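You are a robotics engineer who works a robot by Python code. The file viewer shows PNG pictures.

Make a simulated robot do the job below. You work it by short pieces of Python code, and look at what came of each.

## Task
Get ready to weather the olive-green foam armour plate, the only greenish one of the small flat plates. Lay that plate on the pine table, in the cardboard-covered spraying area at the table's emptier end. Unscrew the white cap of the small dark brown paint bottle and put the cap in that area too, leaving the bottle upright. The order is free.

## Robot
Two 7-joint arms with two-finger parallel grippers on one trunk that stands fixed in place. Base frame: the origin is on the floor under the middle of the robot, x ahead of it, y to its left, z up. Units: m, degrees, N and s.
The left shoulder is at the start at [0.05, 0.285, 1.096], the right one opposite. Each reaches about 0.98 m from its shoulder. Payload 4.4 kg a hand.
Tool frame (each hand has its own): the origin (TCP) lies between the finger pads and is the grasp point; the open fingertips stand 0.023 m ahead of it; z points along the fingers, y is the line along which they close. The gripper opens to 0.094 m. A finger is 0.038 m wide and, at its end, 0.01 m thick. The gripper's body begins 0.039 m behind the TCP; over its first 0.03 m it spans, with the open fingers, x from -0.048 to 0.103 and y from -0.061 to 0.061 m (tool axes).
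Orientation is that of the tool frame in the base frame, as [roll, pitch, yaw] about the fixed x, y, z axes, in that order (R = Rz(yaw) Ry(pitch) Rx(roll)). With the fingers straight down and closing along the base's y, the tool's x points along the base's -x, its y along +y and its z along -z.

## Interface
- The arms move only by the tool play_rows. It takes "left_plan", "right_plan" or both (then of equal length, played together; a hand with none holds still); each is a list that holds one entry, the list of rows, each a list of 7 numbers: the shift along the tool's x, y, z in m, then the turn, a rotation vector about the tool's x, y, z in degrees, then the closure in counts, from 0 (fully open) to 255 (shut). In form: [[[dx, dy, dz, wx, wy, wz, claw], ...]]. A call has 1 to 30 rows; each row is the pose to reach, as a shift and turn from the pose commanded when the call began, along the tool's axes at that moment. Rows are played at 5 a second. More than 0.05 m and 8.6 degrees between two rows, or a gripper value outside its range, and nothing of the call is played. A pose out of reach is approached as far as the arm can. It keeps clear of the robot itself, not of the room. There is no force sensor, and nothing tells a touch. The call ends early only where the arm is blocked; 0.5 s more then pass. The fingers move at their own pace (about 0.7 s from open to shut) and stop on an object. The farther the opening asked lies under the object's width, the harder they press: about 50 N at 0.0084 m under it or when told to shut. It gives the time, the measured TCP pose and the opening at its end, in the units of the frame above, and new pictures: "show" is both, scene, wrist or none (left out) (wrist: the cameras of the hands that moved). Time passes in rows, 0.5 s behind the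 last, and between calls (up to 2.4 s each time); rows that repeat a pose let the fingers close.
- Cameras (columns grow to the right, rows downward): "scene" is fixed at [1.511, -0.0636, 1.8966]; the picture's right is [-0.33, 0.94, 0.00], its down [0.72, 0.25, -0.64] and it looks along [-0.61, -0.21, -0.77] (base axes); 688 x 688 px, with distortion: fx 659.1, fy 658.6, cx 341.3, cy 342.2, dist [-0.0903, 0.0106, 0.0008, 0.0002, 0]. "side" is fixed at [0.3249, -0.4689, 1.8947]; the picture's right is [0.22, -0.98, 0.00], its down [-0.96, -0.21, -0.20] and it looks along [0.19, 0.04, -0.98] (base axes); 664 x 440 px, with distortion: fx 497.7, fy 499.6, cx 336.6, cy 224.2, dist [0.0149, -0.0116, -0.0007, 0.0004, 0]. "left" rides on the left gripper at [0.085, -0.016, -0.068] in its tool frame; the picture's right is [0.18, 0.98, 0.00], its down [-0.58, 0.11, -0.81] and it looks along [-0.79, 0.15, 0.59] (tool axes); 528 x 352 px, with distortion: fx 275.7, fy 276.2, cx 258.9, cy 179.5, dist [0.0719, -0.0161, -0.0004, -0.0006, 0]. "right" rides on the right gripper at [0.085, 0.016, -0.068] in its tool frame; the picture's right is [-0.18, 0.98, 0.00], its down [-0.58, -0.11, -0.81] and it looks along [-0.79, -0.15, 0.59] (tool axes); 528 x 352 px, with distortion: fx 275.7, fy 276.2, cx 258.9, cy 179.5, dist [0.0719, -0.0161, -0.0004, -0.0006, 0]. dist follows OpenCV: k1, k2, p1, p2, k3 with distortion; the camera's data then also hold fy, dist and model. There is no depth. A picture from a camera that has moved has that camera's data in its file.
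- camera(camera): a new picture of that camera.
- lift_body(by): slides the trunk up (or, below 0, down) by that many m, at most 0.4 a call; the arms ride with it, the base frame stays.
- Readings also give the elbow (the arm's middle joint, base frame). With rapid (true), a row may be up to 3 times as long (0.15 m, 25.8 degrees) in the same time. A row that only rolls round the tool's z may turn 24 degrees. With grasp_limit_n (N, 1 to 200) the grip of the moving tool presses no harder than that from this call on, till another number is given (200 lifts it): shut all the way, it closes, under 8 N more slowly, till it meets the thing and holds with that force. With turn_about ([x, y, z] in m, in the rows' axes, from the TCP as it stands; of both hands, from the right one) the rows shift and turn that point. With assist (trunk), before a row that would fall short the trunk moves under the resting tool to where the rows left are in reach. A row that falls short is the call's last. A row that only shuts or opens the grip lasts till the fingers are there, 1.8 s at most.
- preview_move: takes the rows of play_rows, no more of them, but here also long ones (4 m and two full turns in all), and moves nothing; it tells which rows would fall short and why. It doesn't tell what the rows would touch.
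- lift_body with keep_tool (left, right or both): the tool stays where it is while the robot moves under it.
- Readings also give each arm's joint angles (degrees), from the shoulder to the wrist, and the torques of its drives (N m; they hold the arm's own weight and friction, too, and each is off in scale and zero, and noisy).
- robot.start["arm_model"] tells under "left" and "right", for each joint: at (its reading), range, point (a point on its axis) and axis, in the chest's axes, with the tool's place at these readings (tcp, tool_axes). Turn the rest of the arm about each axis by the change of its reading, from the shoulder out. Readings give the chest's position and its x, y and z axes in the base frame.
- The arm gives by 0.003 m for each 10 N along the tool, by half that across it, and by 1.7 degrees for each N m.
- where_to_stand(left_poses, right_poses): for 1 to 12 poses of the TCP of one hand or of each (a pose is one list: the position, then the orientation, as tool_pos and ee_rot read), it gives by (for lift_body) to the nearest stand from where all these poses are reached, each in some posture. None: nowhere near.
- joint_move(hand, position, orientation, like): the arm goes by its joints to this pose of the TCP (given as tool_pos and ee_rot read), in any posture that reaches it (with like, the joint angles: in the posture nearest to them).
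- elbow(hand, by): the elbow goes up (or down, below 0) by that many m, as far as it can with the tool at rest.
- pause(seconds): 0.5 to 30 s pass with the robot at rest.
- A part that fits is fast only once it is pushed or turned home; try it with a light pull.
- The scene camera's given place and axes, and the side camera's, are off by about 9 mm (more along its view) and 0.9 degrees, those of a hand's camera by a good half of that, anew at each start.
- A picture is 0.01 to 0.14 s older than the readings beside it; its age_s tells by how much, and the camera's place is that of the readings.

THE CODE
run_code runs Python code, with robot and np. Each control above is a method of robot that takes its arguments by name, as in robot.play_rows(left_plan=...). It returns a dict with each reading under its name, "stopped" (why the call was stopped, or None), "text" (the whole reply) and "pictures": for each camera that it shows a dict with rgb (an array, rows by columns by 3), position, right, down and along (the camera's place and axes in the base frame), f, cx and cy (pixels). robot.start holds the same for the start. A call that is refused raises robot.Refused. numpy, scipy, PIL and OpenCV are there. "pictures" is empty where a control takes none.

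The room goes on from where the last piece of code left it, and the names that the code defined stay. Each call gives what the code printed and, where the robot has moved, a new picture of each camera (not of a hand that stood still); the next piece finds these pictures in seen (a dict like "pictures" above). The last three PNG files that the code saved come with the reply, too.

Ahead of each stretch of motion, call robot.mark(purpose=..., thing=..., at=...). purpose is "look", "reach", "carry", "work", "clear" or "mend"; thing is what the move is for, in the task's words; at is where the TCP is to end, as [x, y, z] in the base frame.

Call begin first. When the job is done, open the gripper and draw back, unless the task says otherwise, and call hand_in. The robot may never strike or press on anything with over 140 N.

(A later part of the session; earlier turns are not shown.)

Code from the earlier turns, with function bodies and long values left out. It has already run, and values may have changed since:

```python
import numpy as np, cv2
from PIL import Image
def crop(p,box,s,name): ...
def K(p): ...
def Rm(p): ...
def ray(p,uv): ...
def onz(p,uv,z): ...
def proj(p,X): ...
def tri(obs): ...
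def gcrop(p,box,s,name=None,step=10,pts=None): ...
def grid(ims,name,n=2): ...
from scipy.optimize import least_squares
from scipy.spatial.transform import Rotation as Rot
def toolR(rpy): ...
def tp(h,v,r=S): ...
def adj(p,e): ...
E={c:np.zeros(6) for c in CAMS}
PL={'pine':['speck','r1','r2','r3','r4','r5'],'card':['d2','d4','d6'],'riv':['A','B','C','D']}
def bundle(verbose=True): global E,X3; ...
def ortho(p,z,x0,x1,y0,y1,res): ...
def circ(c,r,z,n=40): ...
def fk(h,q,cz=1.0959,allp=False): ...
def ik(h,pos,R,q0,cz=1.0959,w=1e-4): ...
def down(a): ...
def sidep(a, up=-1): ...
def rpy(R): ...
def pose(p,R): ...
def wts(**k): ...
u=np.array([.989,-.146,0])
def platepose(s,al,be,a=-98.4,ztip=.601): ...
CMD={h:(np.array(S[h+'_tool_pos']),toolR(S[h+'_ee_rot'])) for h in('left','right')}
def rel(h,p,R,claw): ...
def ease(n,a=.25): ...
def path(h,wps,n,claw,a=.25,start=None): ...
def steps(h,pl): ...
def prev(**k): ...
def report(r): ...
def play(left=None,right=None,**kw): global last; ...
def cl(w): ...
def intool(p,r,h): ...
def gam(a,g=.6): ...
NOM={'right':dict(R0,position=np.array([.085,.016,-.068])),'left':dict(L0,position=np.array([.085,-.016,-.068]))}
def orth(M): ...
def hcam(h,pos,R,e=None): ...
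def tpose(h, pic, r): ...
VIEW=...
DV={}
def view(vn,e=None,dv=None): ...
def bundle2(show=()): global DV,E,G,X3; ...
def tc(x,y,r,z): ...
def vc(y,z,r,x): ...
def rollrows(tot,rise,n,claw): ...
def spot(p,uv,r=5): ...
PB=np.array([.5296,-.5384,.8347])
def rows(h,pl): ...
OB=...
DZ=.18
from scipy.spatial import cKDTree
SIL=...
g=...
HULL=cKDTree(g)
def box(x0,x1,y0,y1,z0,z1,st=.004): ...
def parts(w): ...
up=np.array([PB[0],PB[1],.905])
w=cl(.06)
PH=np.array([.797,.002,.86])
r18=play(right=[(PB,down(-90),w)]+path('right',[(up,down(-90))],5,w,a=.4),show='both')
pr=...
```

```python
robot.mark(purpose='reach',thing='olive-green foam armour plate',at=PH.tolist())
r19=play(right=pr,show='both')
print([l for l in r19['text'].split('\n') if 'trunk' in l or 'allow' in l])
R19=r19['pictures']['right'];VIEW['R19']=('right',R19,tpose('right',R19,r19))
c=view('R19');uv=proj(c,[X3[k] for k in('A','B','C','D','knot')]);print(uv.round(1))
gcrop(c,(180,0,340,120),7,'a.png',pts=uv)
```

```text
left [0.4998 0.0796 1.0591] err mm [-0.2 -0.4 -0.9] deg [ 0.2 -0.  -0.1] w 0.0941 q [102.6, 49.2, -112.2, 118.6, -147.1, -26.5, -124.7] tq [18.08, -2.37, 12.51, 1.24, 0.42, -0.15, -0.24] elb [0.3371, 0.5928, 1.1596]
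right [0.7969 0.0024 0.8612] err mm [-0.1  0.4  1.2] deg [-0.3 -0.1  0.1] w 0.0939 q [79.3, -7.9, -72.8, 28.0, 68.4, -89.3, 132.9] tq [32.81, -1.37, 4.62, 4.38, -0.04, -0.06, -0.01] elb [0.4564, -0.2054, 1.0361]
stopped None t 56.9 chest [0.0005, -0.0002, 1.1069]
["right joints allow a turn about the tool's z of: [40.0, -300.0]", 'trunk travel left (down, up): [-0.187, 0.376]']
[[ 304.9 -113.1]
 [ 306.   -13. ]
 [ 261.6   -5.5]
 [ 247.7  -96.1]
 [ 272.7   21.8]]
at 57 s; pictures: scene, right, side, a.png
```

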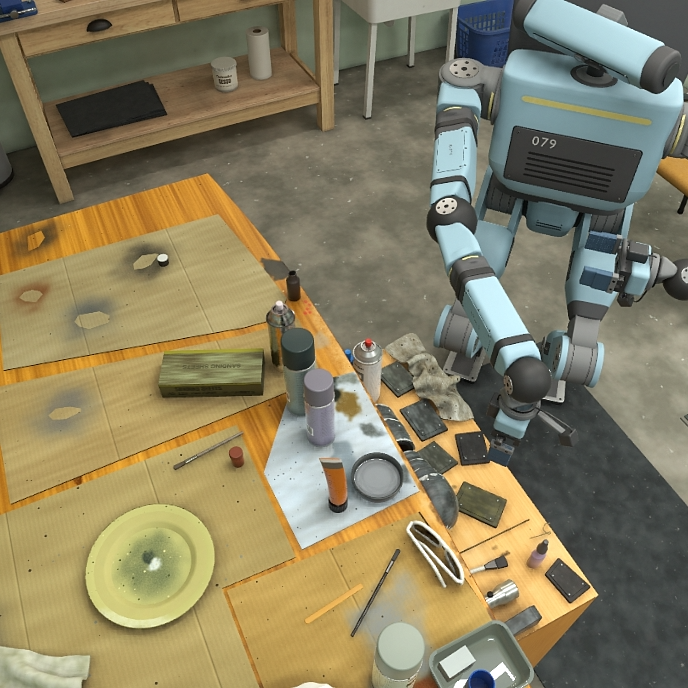

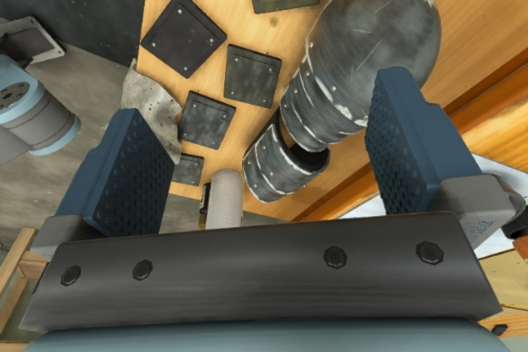

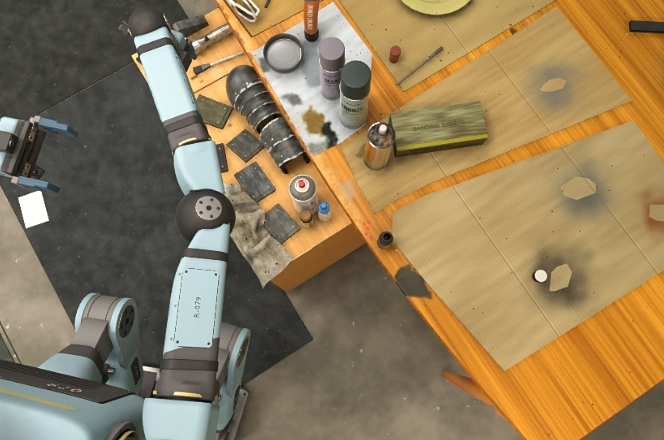

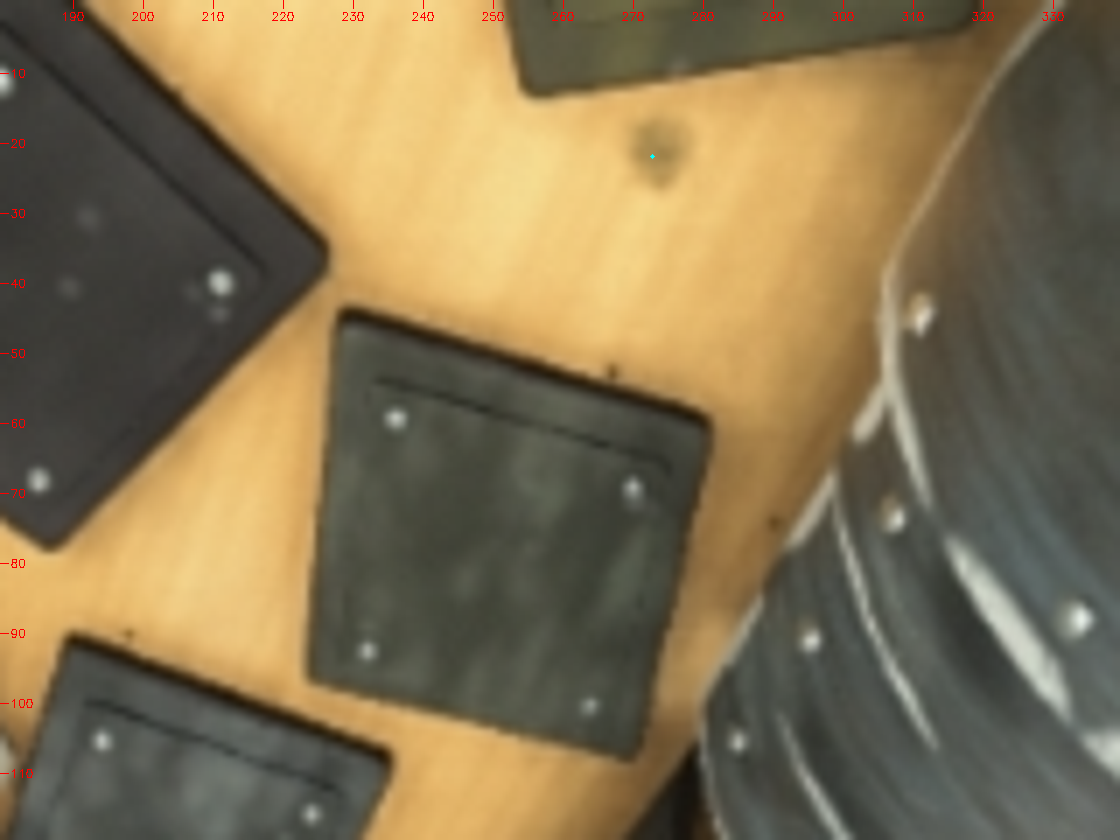

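```python
robot.mark(purpose='reach',thing='olive-green foam armour plate',at=(PH-[0,0,.186]).tolist())
r20=robot.lift_body(by=-.186)
dz=r20['chest position'][2]-r19['chest position'][2]
for h in CMD: CMD[h]=(CMD[h][0]+[0,0,dz],CMD[h][1])
report(r20);print(dz,[l for l in r20['text'].split('\n') if 'trunk' in l or 'chest' in l])
rc=robot.camera(camera='right');R20=rc['pictures']['right'];VIEW['R20']=('right',R20,tpose('right',R20,r20))
c=view('R20');uv=proj(c,[X3[k] for k in('A','B','C','D','knot')]);print(uv.round(1))
gcrop(c,(170,0,400,150),6,'a.png',pts=uv)
```

```text
left [0.4991 0.0793 0.8743] err mm [-0.9 -0.7 -1.4] deg [ 0.3 -0.1  0. ] w 0.0941 q [102.4, 49.2, -112.1, 118.5, -147.2, -26.5, -124.7] tq [17.51, -2.07, 12.39, 1.27, 0.35, -0.23, -0.09] elb [0.3316, 0.5908, 0.9785]
right [0.7978 0.001  0.6755] err mm [ 0.8 -1.  -0.2] deg [-0.3 -0.1  0.1] w 0.0939 q [79.6, -7.7, -74.5, 28.2, 70.1, -88.9, 133.1] tq [32.66, -2.02, 4.82, 3.77, 0.02, 0.05, 0.05] elb [0.4596, -0.2085, 0.8544]
stopped None t 59.5 chest [0.0, -0.0001, 0.9226]
-0.18430000000000002 ['trunk travel left (down, up): [-0.001, 0.562]', 'chest position: [0.0, -0.0001, 0.9226]', 'chest axes: [[1.0, 0.0, -0.0003], [0.0, 1.0, 0.0], [0.0003, 0.0, 1.0]]']
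[[344.8  -8.4]
 [334.  113.4]
 [263.7 121.1]
 [240.   15.7]
 [279.9 142.9]]
at 60 s; pictures: scene, right, left, side, a.png
```

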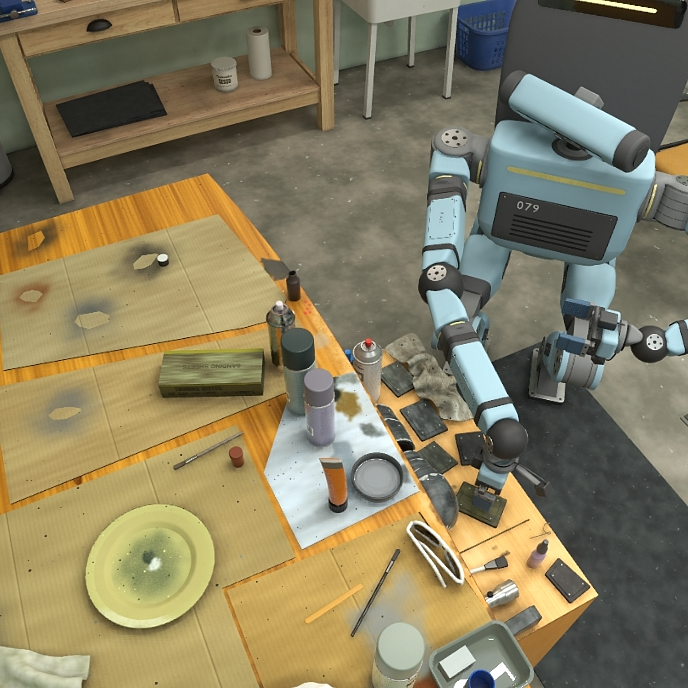

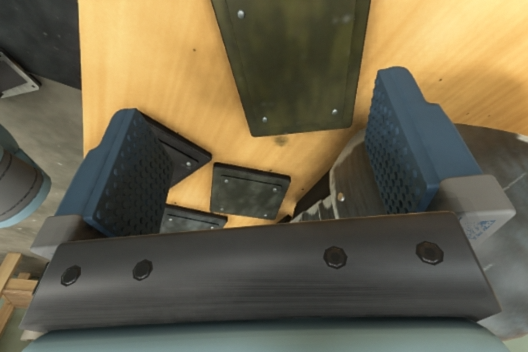

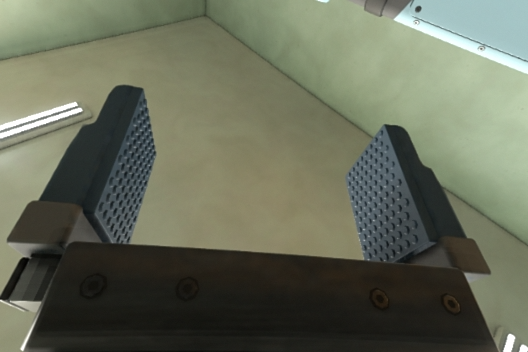

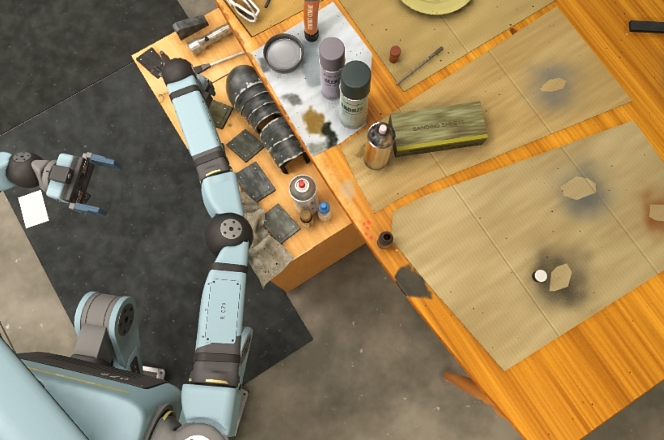

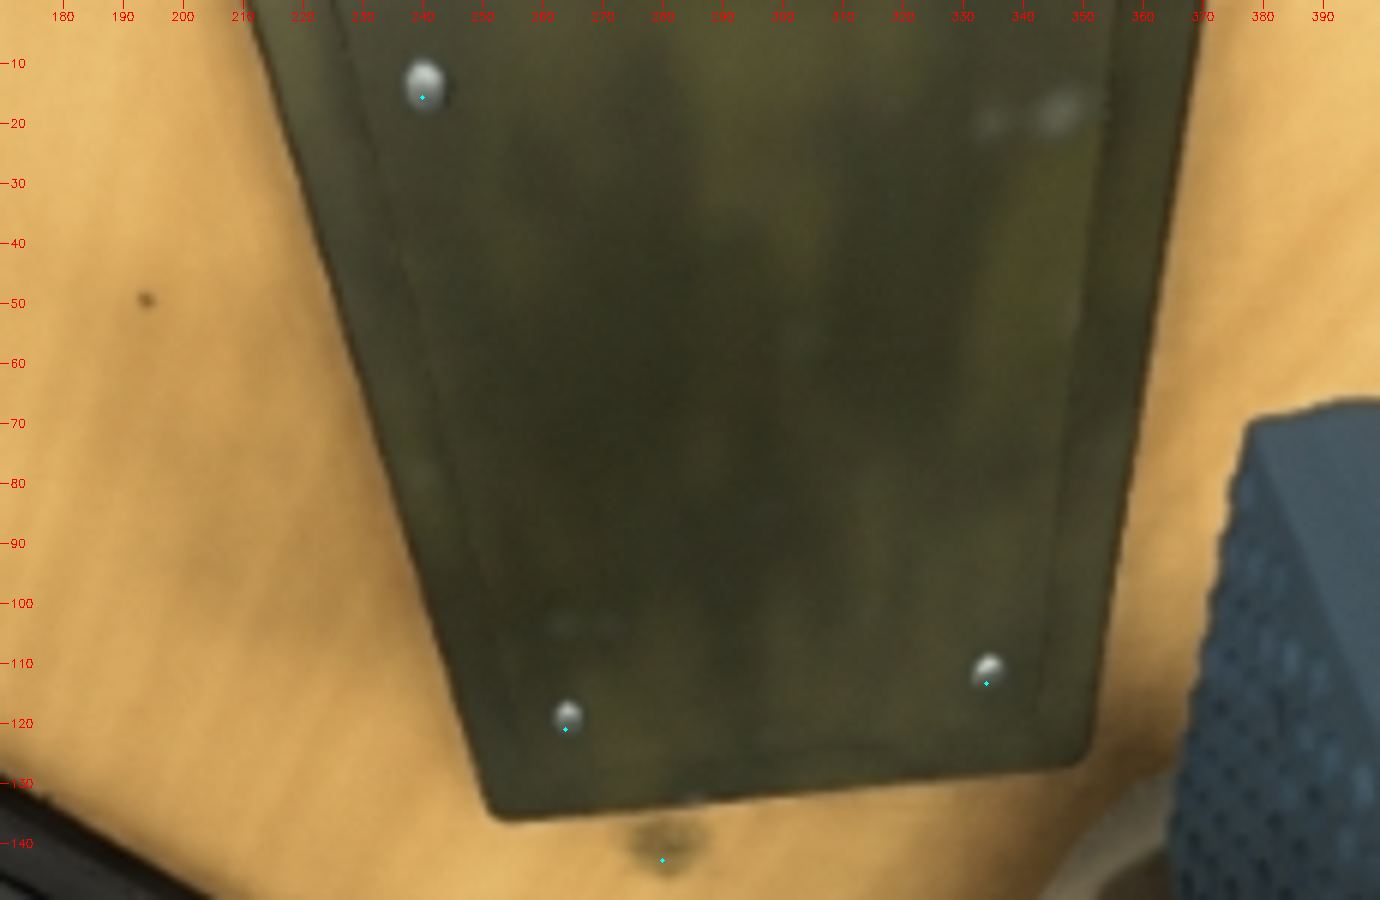

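```python
OB+=[('D','R20',(240.3,13.8)),('C','R20',(264.2,119.1)),('B','R20',(334.2,111.2)),('knot','R20',(280.5,140.7)),('knot','R19',(273.7,21.3)),
('sp2','R20',(193.8,49.5)),('sp2','scene',(494,487)),
('m1','R19',(236,59.3)),('m2','R19',(269.9,69.3)),('m3','R19',(231.9,92.5)),('m4','R19',(263.8,100.2)),
('m1','scene',(449.8,460.2)),('m3','scene',(433.8,446)),('m1','R14',(143.8,74.1)),('m2','R14',(115.8,63.7)),('m3','R14',(143.6,48.4)),('m4','R14',(112.1,35.7)),('m2','L0',(232.2,17.2))]
for k,g_ in (('m1',(224,180)),('m2',(276,190)),('m3',(222,207)),('m4',(264,214))): pass
bundle2(('A','B','C','D','knot','sp2','m1','m2','m3','m4'))
c=view('R20');zt=X3['knot'][2]
for z in (zt+.005,zt+.006,zt+.007):
    n1,n2=onz(c,(211,0),z),onz(c,(250.7,132),z);f1,f2=onz(c,(370.3,0),z),onz(c,(351.7,122),z)
    print(round(z,4),n1.round(4),n2.round(4),f1.round(4),f2.round(4),np.degrees(np.arctan2(*(n1-n2)[[1,0]])).round(1),np.degrees(np.arctan2(*(f1-f2)[[1,0]])).round(1))
print(VIEW['R20'][2][0]+DV['R20'][:3])
c=view('R19');a=onz(c,(255,50.3),zt);print('neighbour base thickness',[(t,proj(c,a+[0,0,t]).round(1).tolist()) for t in(.004,.005,.006,.007)])
Image.fromarray(gam(gcrop(R19,(240,40,275,70),24))).save('a.png')
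Image.fromarray(gam(gcrop(R20,(205,150,300,225),10))).save('b.png')
```

```text
scene [-3.3  2.9  3. ] [-0.15  0.33 -0.04]
side [ 3.3  2.4 -2.1] [-0.05 -0.14 -0.08]
left [-1.4 -4.7  0.1] [ 0.21  0.05 -0.19]
right [ 0.2  1.7 -0. ] [ 0.35 -0.13  0.12]
G [0.0181 0.0006 0.0225] {'R0': [0.0, 0.6, -0.3], 'L0': [0.0, 0.0, 0.0], 'R1': [-0.3, -0.1, 0.1], 'R3': [0.3, -0.1, 0.1], 'R12': [0.1, -0.3, -0.1], 'R14': [-0.2, 0.2, 0.1], 'R19': [-0.1, 0.1, -0.1], 'R20': [0.1, -0.1, 0.4]}
A [0.8437 0.0219 0.608 ] [0.8 0.8 1.2] [('side', 0.0), ('scene', 0.2), ('L0', 0.2), ('R0', 0.3), ('R14', 0.1)]
B [ 0.8325 -0.0443  0.6079] [0.6 0.7 1.1] [('side', 0.1), ('scene', 0.1), ('L0', 0.1), ('R0', 0.0), ('R14', 0.1), ('R20', 0.1)]
C [ 0.7886 -0.0358  0.608 ] [0.6 0.7 1.1] [('side', 0.3), ('scene', 0.2), ('L0', 0.2), ('R0', 0.1), ('R14', 0.2), ('R20', 0.0)]
D [0.7976 0.0277 0.6081] [0.6 0.6 1.2] [('side', 0.3), ('scene', 0.2), ('L0', 0.2), ('R0', 0.2), ('R14', 0.0), ('R20', 0.1)]
knot [ 0.7914 -0.0682  0.599 ] [0.5 0.6 1.1] [('side', 0.4), ('L0', 0.1), ('R0', 0.0), ('scene', 0.3), ('R14', 0.1), ('R20', 0.1), ('R19', 0.2)]
m1 [ 0.7362 -0.0914  0.6078] [0.6 0.7 1.2] [('R19', 0.1), ('scene', 0.1), ('R14', 0.1)]
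m2 [ 0.772  -0.1173  0.6083] [0.6 0.7 1.2] [('R19', 0.0), ('R14', 0.1), ('L0', 0.1)]
m3 [ 0.7122 -0.1341  0.608 ] [0.6 0.7 1.2] [('R19', 0.1), ('scene', 0.2), ('R14', 0.1)]
m4 [ 0.7498 -0.1602  0.608 ] [0.7 0.7 1.2] [('R19', 0.1), ('R14', 0.1)]
sp2 [0.7652 0.0157 0.5993] [1.  1.  2.1] [('R20', 0.0), ('scene', 0.1)]
pad [ 0.2 -0.3 -0.4 -0.5 -0.6  0.4 -0.   0.8 -0.1 -0.4 -0.3 -0.2  0.2 -0.2
  0.7  1.3  0.   0.1 -0.4 -0.6 -0.2 -0.   0.6 -0.2]
known [ 0.4 -0.1 -0.5 -0.   0.2 -0.4 -0.3 -0.2 -0.8 -1.1]
0.604 [0.7862 0.0355 0.604 ] [ 0.7748 -0.0476  0.604 ] [0.8547 0.0117 0.604 ] [ 0.8428 -0.0613  0.604 ] 82.2 80.8
0.605 [0.7865 0.0359 0.605 ] [ 0.7752 -0.0467  0.605 ] [0.8544 0.0122 0.605 ] [ 0.8427 -0.0603  0.605 ] 82.2 80.8
0.606 [0.7868 0.0362 0.606 ] [ 0.7756 -0.0457  0.606 ] [0.8542 0.0127 0.606 ] [ 0.8426 -0.0592  0.606 ] 82.2 80.8
[0.79704521 0.0018309  0.6765779 ]
neighbour base thickness [(0.004, [[255.0, 52.1]]), (0.005, [[255.0, 52.6]]), (0.006, [[255.0, 53.0]]), (0.007, [[255.0, 53.5]])]
at 60 s; pictures: a.png, b.png
```

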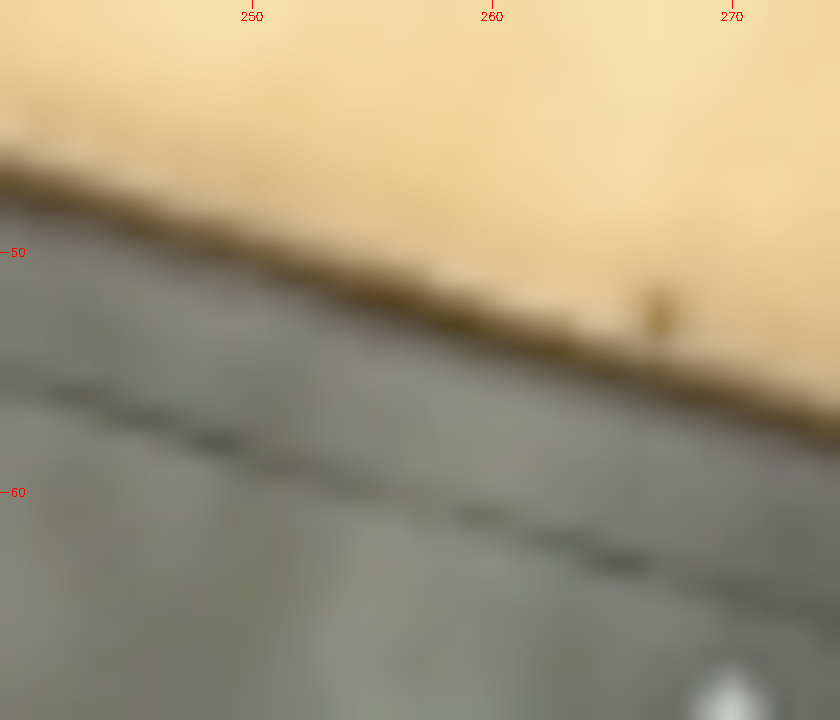

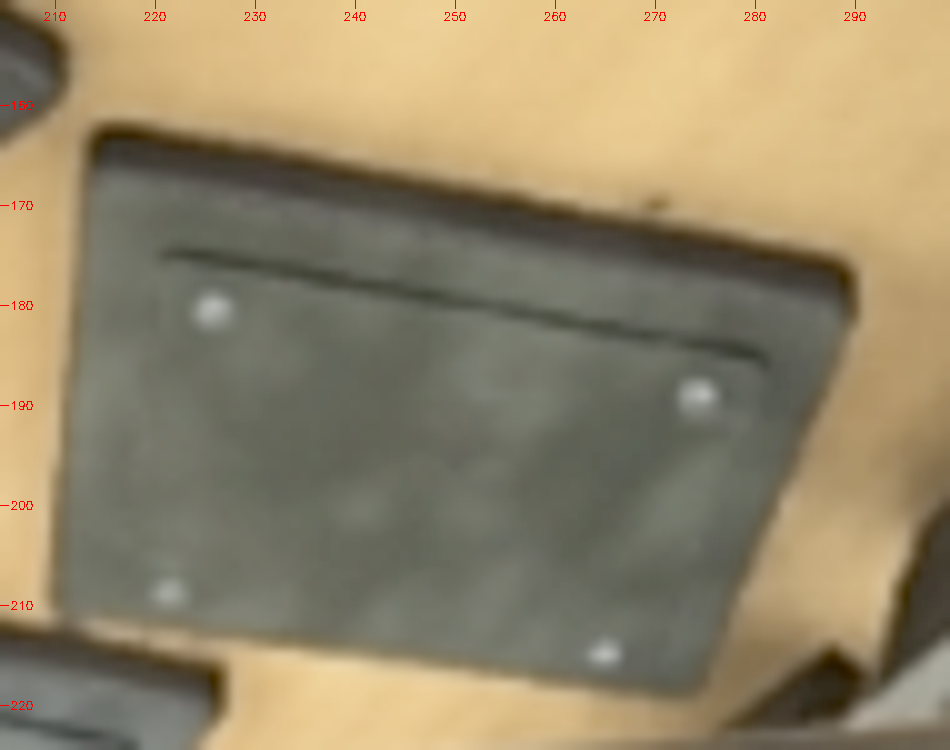

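```python
PG=np.array([.8088,-.0055,.6232]);Rg=down(81.5)
pr=path('right',[([.807,-.004,.648],Rg),(PG,Rg)],7,0,a=.45)
t=robot.preview_move(right_plan=rows('right',pr))['text'];print(t)
assert 'every row' in t
robot.mark(purpose='reach',thing='olive-green foam armour plate',at=PG.tolist())
r21=play(right=pr,show='both')
R21=r21['pictures']['right'];VIEW['R21']=('right',R21,tpose('right',R21,r21))
c=view('R21');uv=proj(c,[X3[k] for k in('A','B','C','D','knot','sp2')]);print(uv.round(1),VIEW['R21'][2][0])
Image.fromarray(gam(gcrop(c,(100,20,440,240),4,pts=uv))).save('a.png')
crop(r21['pictures']['scene'],(430,450,540,550),8,'b.png')
```

```text
every row is in reach
left [0.499  0.0794 0.8744] err mm [-1.  -0.6 -1.3] deg [ 0.3 -0.1  0.1] w 0.0941 q [102.4, 49.2, -112.1, 118.5, -147.2, -26.5, -124.7] tq [18.08, -0.9, 13.31, 1.54, 0.51, -0.14, -0.14] elb [0.3316, 0.5908, 0.9785]
right [ 0.8079 -0.0053  0.6225] err mm [-0.9  0.2 -0.7] deg [-0.3 -0.1  0.2] w 0.0939 q [78.1, -14.7, -73.8, 11.2, 68.7, -82.5, 124.1] tq [33.6, -2.38, 2.57, 3.91, 0.1, 0.11, -0.03] elb [0.4444, -0.1619, 0.8435]
stopped None t 61.4 chest [-0.0002, -0.0001, 0.9225]
[[336.8  50.1]
 [327.2 176.1]
 [241.2 183.1]
 [196.1  77.3]
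 [264.6 198.3]
 [144.3 110.1]] [ 0.8079159  -0.00628695  0.6226898 ]
at 61 s; pictures: scene, right, side, a.png, b.png
```

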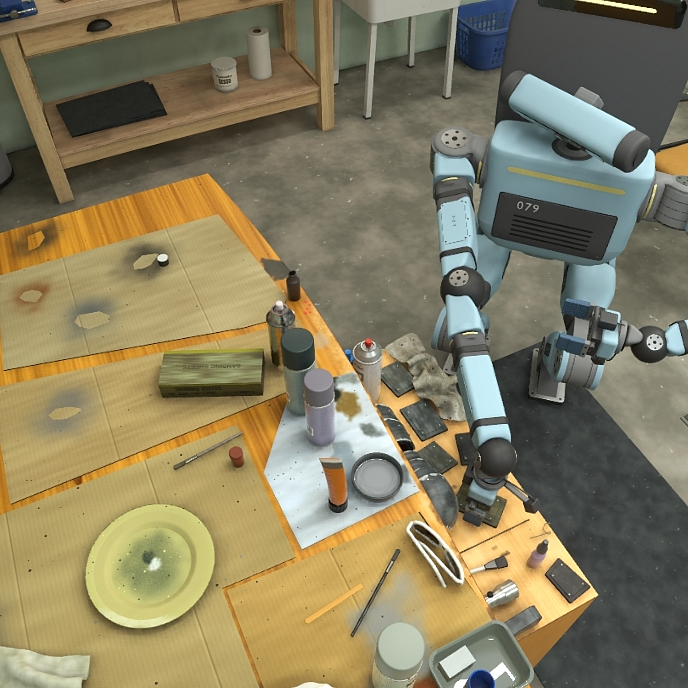

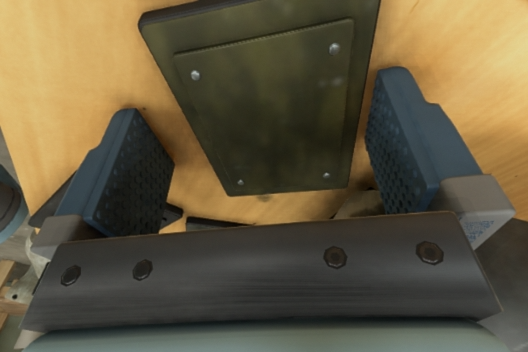

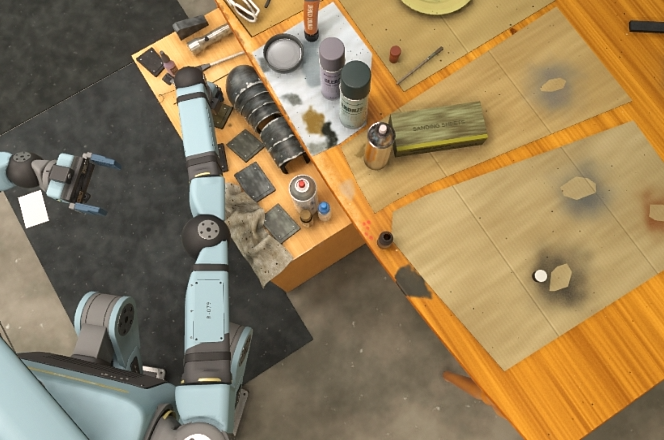

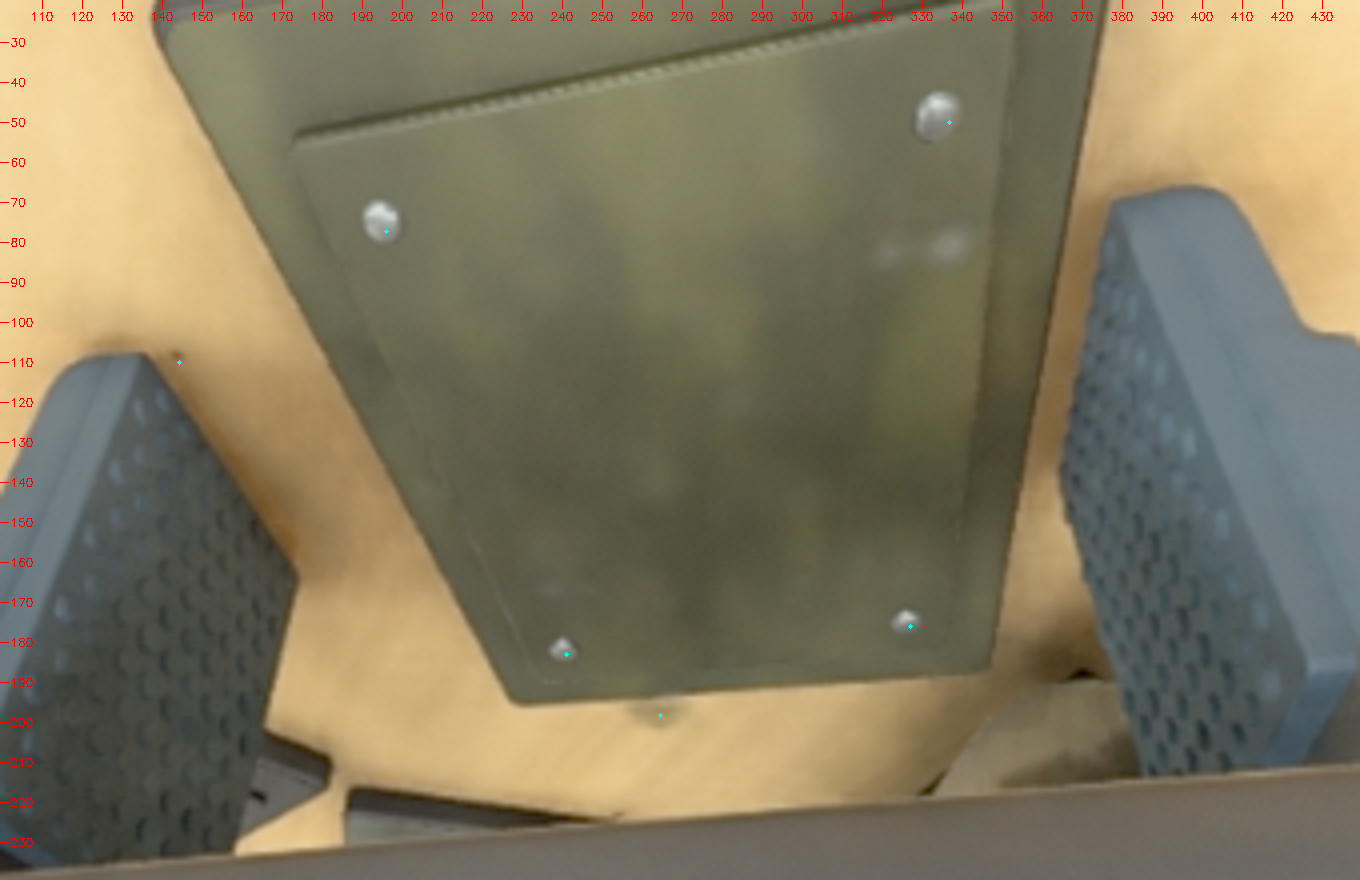

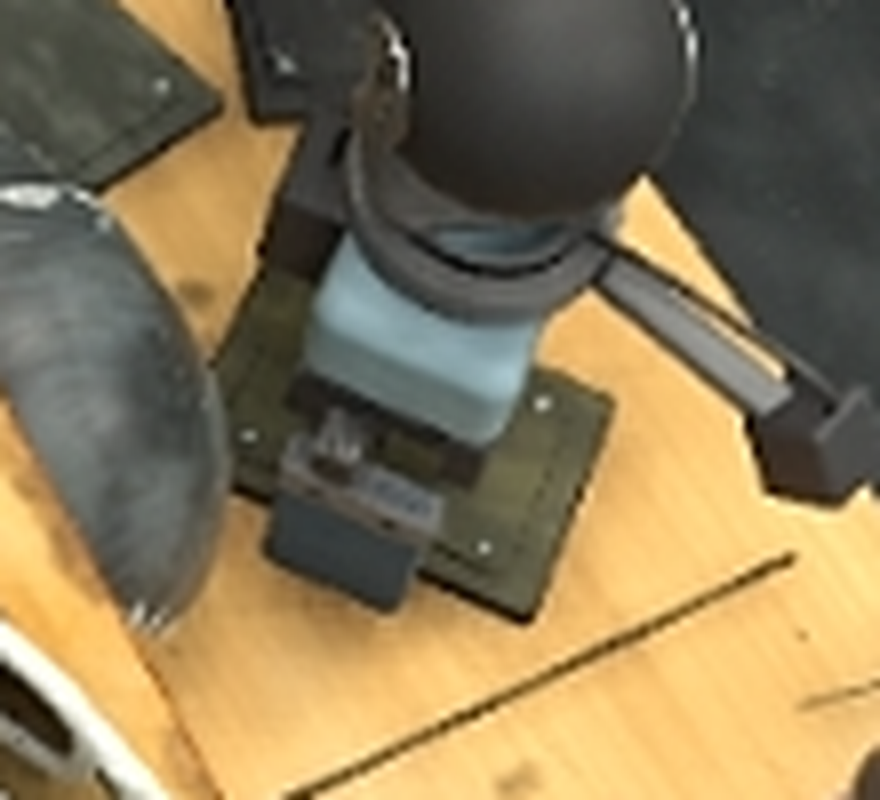

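```python
OB+=[('A','R21',(334,48.5)),('B','R21',(326,175)),('C','R21',(240.2,182)),('D','R21',(195,74.8)),('sp2','R21',(143.7,108.3)),('m1','R20',(225.7,180.6)),('m2','R20',(274.3,189.1)),('m3','R20',(221.4,208.8)),('m4','R20',(265,214.9)),('sp3','R20',(270.2,169.9)),('sp3','R19',(267,52.6))]
PL['side']=['knot','sp2','sp3']
bundle2(('A','B','C','D','knot','sp2','sp3'))
t=VIEW['R21'][2];print('TCP',t[0]+DV['R21'][:3],'tips over table',t[0][2]+DV['R21'][2]-.0228-np.mean([X3[k][2] for k in PL['side']]))
c=view('R21');z=X3['knot'][2]+.006
for a,b in(((170,82),(366,82)),((200,142),(356,138))):
    print(((onz(c,a,z)-t[0])@t[1]).round(4),((onz(c,b,z)-t[0])@t[1]).round(4))
```

```text
scene [-3.   2.9  3.1] [-0.15  0.34 -0.05]
side [ 3.2  2.3 -1.9] [-0.04 -0.15 -0.06]
left [-1.4 -4.6  0.2] [ 0.17  0.04 -0.19]
right [0.3 1.8 0. ] [ 0.31 -0.13  0.14]
G [0.0181 0.0006 0.0225] {'R0': [0.1, 0.6, -0.3], 'L0': [0.0, 0.0, -0.0], 'R1': [-0.3, -0.0, 0.1], 'R3': [0.3, -0.1, 0.1], 'R12': [0.2, -0.4, -0.1], 'R14': [-0.3, 0.2, 0.1], 'R19': [-0.2, 0.2, -0.0], 'R20': [0.0, 0.0, 0.1], 'R21': [0.3, -0.3, 0.3]}
A [0.8433 0.0219 0.6076] [0.5 0.6 1. ] [('side', 0.1), ('scene', 0.2), ('L0', 0.3), ('R0', 0.2), ('R14', 0.1), ('R21', 0.1)]
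B [ 0.8324 -0.0443  0.6075] [0.5 0.6 0.9] [('side', 0.1), ('scene', 0.1), ('L0', 0.1), ('R0', 0.0), ('R14', 0.1), ('R20', 0.2), ('R21', 0.1)]
C [ 0.7885 -0.0358  0.6075] [0.5 0.6 0.9] [('side', 0.3), ('scene', 0.2), ('L0', 0.3), ('R0', 0.1), ('R14', 0.2), ('R20', 0.2), ('R21', 0.1)]
D [0.7975 0.0278 0.6075] [0.5 0.6 1. ] [('side', 0.3), ('scene', 0.1), ('L0', 0.2), ('R0', 0.2), ('R14', 0.0), ('R20', 0.2), ('R21', 0.2)]
knot [ 0.7913 -0.0682  0.5985] [0.5 0.6 0.9] [('side', 0.4), ('L0', 0.1), ('R0', 0.0), ('scene', 0.3), ('R14', 0.1), ('R20', 0.1), ('R19', 0.2)]
sp2 [0.7649 0.0156 0.5984] [0.6 0.6 1. ] [('R20', 0.1), ('scene', 0.2), ('R21', 0.1)]
sp3 [ 0.7733 -0.1005  0.5985] [0.6 0.9 1.1] [('R20', 0.0), ('R19', 0.0)]
pad [ 0.2 -0.3 -0.4 -0.6 -0.6  0.4 -0.   0.8 -0.1 -0.5 -0.3 -0.2  0.2 -0.2
  0.6  1.3  0.   0.1 -0.4 -0.6 -0.2  0.   0.6 -0.2]
known [ 0.4 -0.1 -0.5 -0.1  0.2 -0.4 -0.3 -0.2 -0.9 -1.2]
TCP [ 0.80820454 -0.00655192  0.62298372] tips over table 0.0017228788119050265
[ 0.0293 -0.0263  0.018 ] [0.0164 0.0433 0.0182]
[-0.0021 -0.0267  0.0182] [-0.0125  0.0428  0.0183]
at 61 s; pictures: none, as the robot has not moved
```

```python
wp=cl(.066)
robot.mark(purpose='reach',thing='olive-green foam armour plate',at=PG.tolist())
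r22=play(right=[(PG,Rg,wp)]*2,show='wrist')
assert .0665<r22['right_width']<.072
p1=PG+[-.002,.001,.015]
robot.mark(purpose='carry',thing='olive-green foam armour plate',at=p1.tolist())
r23=play(right=path('right',[(p1,Rg)],4,wp,a=.5),show='both')
grid([gam(gcrop(r22['pictures']['right'],(100,0,420,240),3)),gam(gcrop(r23['pictures']['right'],(100,0,420,240),3))],'a.png',1)
```

```text
left [0.499  0.0793 0.8743] err mm [-1.  -0.7 -1.4] deg [ 0.3 -0.1  0.2] w 0.0941 q [102.4, 49.2, -112.1, 118.5, -147.2, -26.5, -124.7] tq [17.59, -2.5, 13.43, 1.0, 0.38, -0.35, -0.08] elb [0.3316, 0.5908, 0.9785]
right [ 0.8079 -0.0052  0.6227] err mm [-0.9  0.3 -0.5] deg [-0.3 -0.1  0.2] w 0.071 q [78.1, -14.7, -73.8, 11.2, 68.7, -82.5, 124.1] tq [32.84, -2.62, 2.31, 4.31, 0.07, 0.0, 0.0] elb [0.4444, -0.1619, 0.8435]
stopped None t 62.1 chest [-0.0002, -0.0001, 0.9225]
left [0.499  0.0794 0.8743] err mm [-1.  -0.6 -1.4] deg [ 0.3 -0.1 -0.1] w 0.0941 q [102.4, 49.2, -112.1, 118.5, -147.2, -26.5, -124.7] tq [16.85, -2.73, 12.78, 0.76, 0.31, -0.26, -0.22] elb [0.3316, 0.5908, 0.9785]
right [ 0.8075 -0.0046  0.6372] err mm [ 0.7 -0.1 -1. ] deg [-0.3 -0.1  0.2] w 0.071 q [78.1, -11.9, -73.5, 17.6, 68.3, -84.7, 127.2] tq [33.5, -2.41, 2.96, 3.92, 0.0, 0.13, 0.04] elb [0.4485, -0.178, 0.8435]
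stopped None t 63.2 chest [-0.0002, 0.0, 0.9225]
at 63 s; pictures: scene, right, side, a.png
```

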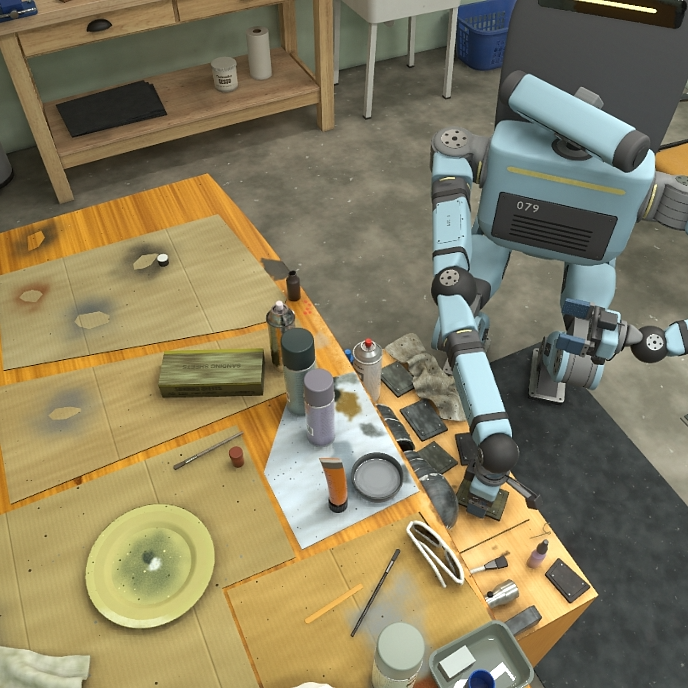

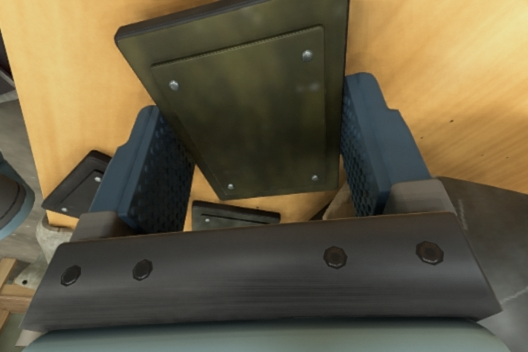

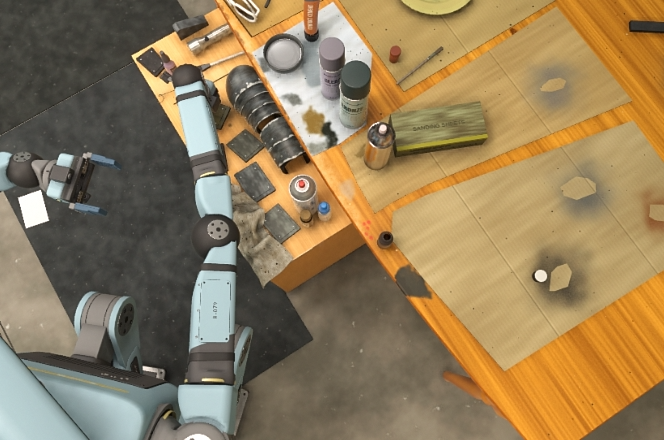

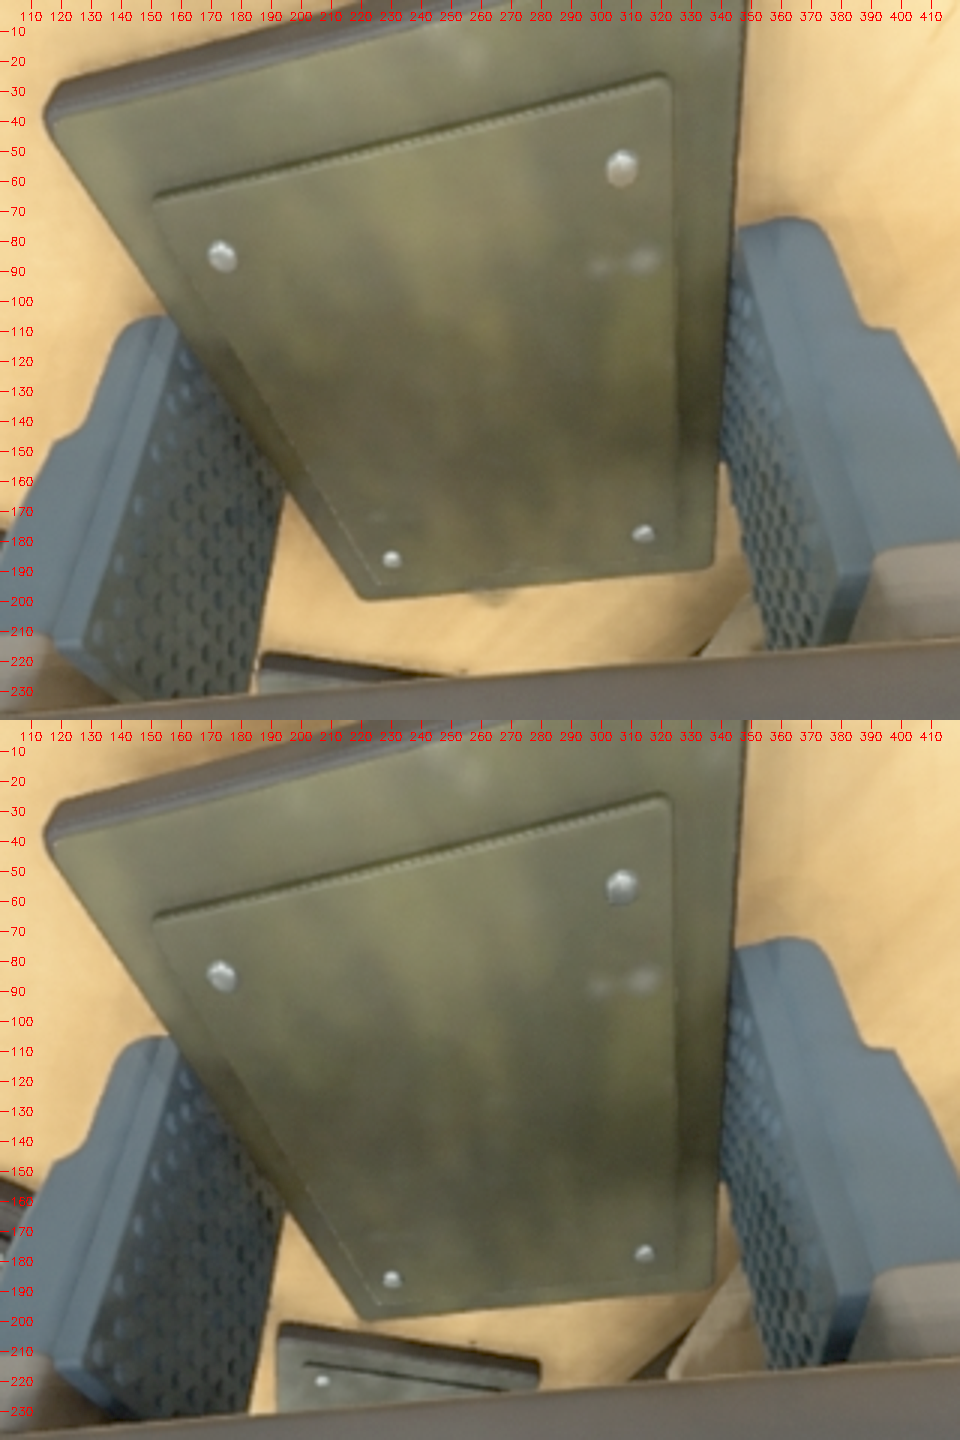

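```python
R23=r23['pictures']['right']
obs={'D':(173.6,85),'A':(307,55.5),'C':(230.2,186),'B':(314.2,177.5)}
t=VIEW['R21'][2];tp0=t[0]+DV['R21'][:3];R21t=Rot.from_rotvec(DV['R21'][3:]).as_matrix()@t[1]
Pt=np.array([(X3[k]-tp0)@R21t for k in obs]);cen=Pt.mean(0);crn=adj(NOM['right'],E['right'])
def f(x): return (proj(crn,(Pt-cen)@Rot.from_rotvec(x[3:]).as_matrix().T+cen+x[:3])-np.array(list(obs.values()))).ravel()
o=least_squares(f,np.zeros(6));print('before',cen.round(4),'shift mm',(o.x[:3]*1000).round(1),'turn',np.degrees(o.x[3:]).round(1),o.fun.round(1))
Pn=(Pt-cen)@Rot.from_rotvec(o.x[3:]).as_matrix().T+cen+o.x[:3];print(Pn.round(4))
plate=box(-.053,.053,-.036,.036,.016,.025)
for dz_ in (0,.03,.06,.09,.12):
    p=CMD['right'][0]+[0,0,dz_];print(dz_,round(float(HULL.query(plate@Rg.T+p)[0].min()),4),{k:round(float(HULL.query(b@Rg.T+p)[0].min()),4) for k,b in parts(.071).items()})
```

```text
before [0.0001 0.0073 0.0155] shift mm [-1.  -7.2 -0.8] turn [ 0.1  0.2 -2.1] [ 0.  -0.1 -0.   0.1 -0.1  0.1  0.1 -0.1]
[[ 0.0307 -0.024   0.0144]
 [ 0.0332  0.0222  0.0144]
 [-0.0335 -0.0213  0.0149]
 [-0.0339  0.0234  0.015 ]]
0 0.0096 {'finger': 0.0225, 'body': 0.0183, 'box': 0.0223, 'wrist': 0.035}
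0.03 0.0058 {'finger': 0.0226, 'body': 0.0273, 'box': 0.0326, 'wrist': 0.0519}
0.06 0.0084 {'finger': 0.0257, 'body': 0.0424, 'box': 0.0434, 'wrist': 0.0732}
0.09 0.0181 {'finger': 0.0342, 'body': 0.0594, 'box': 0.0566, 'wrist': 0.0975}
0.12 0.0289 {'finger': 0.0489, 'body': 0.0804, 'box': 0.0768, 'wrist': 0.1229}
at 63 s; pictures: none, as the robot has not moved
```

```python
robot.mark(purpose='carry',thing='olive-green foam armour plate',at=(CMD['right'][0]+[0,0,.18]).tolist())
r24=robot.lift_body(by=.18)
dz=r24['chest position'][2]-r23['chest position'][2]
for h in CMD: CMD[h]=(CMD[h][0]+[0,0,dz],CMD[h][1])
report(r24)
PP=np.array([.62,-.81,.8015])
pr=path('right',[([.70,-.11,.905],Rg),([.54,-.34,.965],Rg),([.50,-.56,.97],Rg),([.585,-.755,.90],Rg),([.619,-.808,.835],Rg),([*PP[:2],.815],Rg),(PP,Rg)],30,wp,a=.24)
prev(right=pr)
for p,R,c in pr[-8:]: print(p.round(4))
```

```text
left [0.5007 0.0799 1.0531] err mm [ 0.7 -0.1  1. ] deg [ 0.3 -0.   0.1] w 0.0941 q [103.0, 49.2, -112.4, 118.5, -146.8, -26.6, -124.7] tq [18.24, -1.15, 11.6, 0.59, 0.32, -0.24, -0.09] elb [0.3338, 0.5916, 1.1574]
right [ 0.8052 -0.0055  0.8158] err mm [-1.6 -1.   1.2] deg [-0.3 -0.1  0.2] w 0.0709 q [78.6, -11.2, -76.6, 18.7, 71.5, -84.6, 128.0] tq [33.69, -1.59, 3.82, 3.65, 0.1, -0.04, -0.01] elb [0.4523, -0.1829, 1.0235]
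stopped None t 66.6 chest [0.0002, -0.0004, 1.0989]
{'right': (np.float64(0.0449), np.float64(0.0))} every row is in reach
[ 0.5586 -0.7107  0.9266]
[ 0.578  -0.7428  0.908 ]
[ 0.5942 -0.7705  0.8884]
[ 0.61   -0.7944  0.8638]
[ 0.6184 -0.8069  0.8399]
[ 0.6199 -0.8099  0.8194]
[ 0.62  -0.81   0.806]
[ 0.62   -0.81    0.8015]
at 67 s; pictures: scene, right, left, side
```

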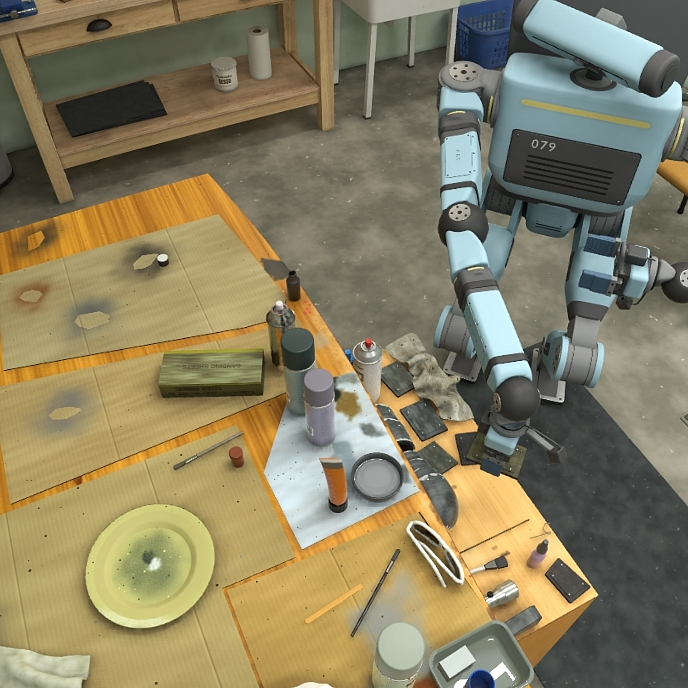

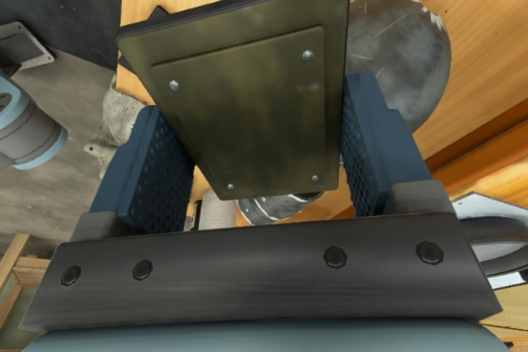

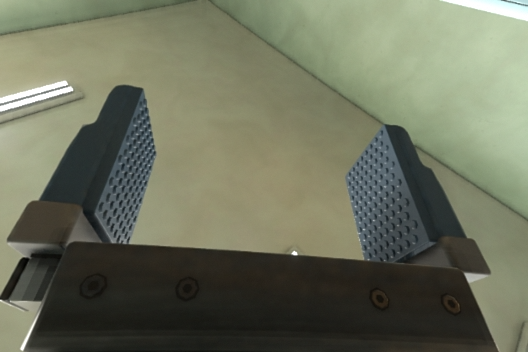

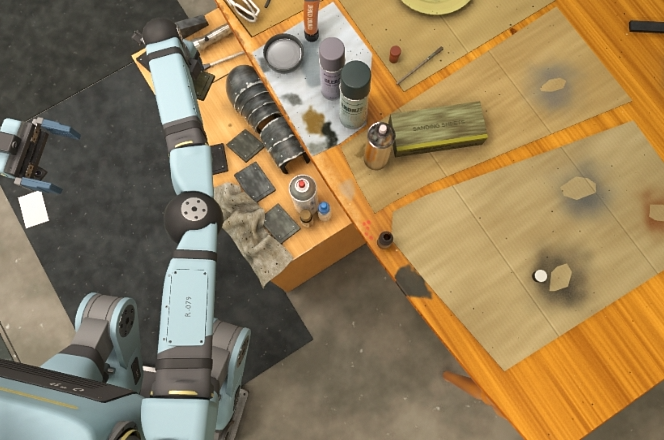

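```python
robot.mark(purpose='carry',thing='olive-green foam armour plate',at=PP.tolist())
r25=play(right=pr,show='both')
R25=r25['pictures']['right']
grid([gam(gcrop(R23,(100,0,420,240),3)),gam(gcrop(R25,(100,0,420,240),3))],'a.png',1)
crop(r25['pictures']['scene'],(120,220,240,330),7,'b.png')
print(tpose('right',R25,r25)[0])
```

```text
left [0.5001 0.0798 1.0531] err mm [ 0.1 -0.2  1. ] deg [ 0.3 -0.1  0.2] w 0.0941 q [102.7, 49.2, -112.4, 118.6, -146.9, -26.6, -124.9] tq [18.33, -1.8, 12.44, 0.63, 0.35, -0.19, -0.13] elb [0.3331, 0.591, 1.1571]
right [ 0.6205 -0.8103  0.8043] err mm [ 0.5 -0.3  2.8] deg [0.  0.  0.2] w 0.0709 q [65.2, 59.3, -62.9, 38.6, 78.1, -83.8, 75.3] tq [22.21, 10.21, 6.8, 1.96, 0.07, 0.03, -0.04] elb [0.2634, -0.6364, 1.0134]
stopped None t 73.0 chest [-0.0, -0.0012, 1.1025]
[ 0.61988157 -0.81040387  0.80480164]
at 73 s; pictures: scene, right, side, a.png, b.png
```

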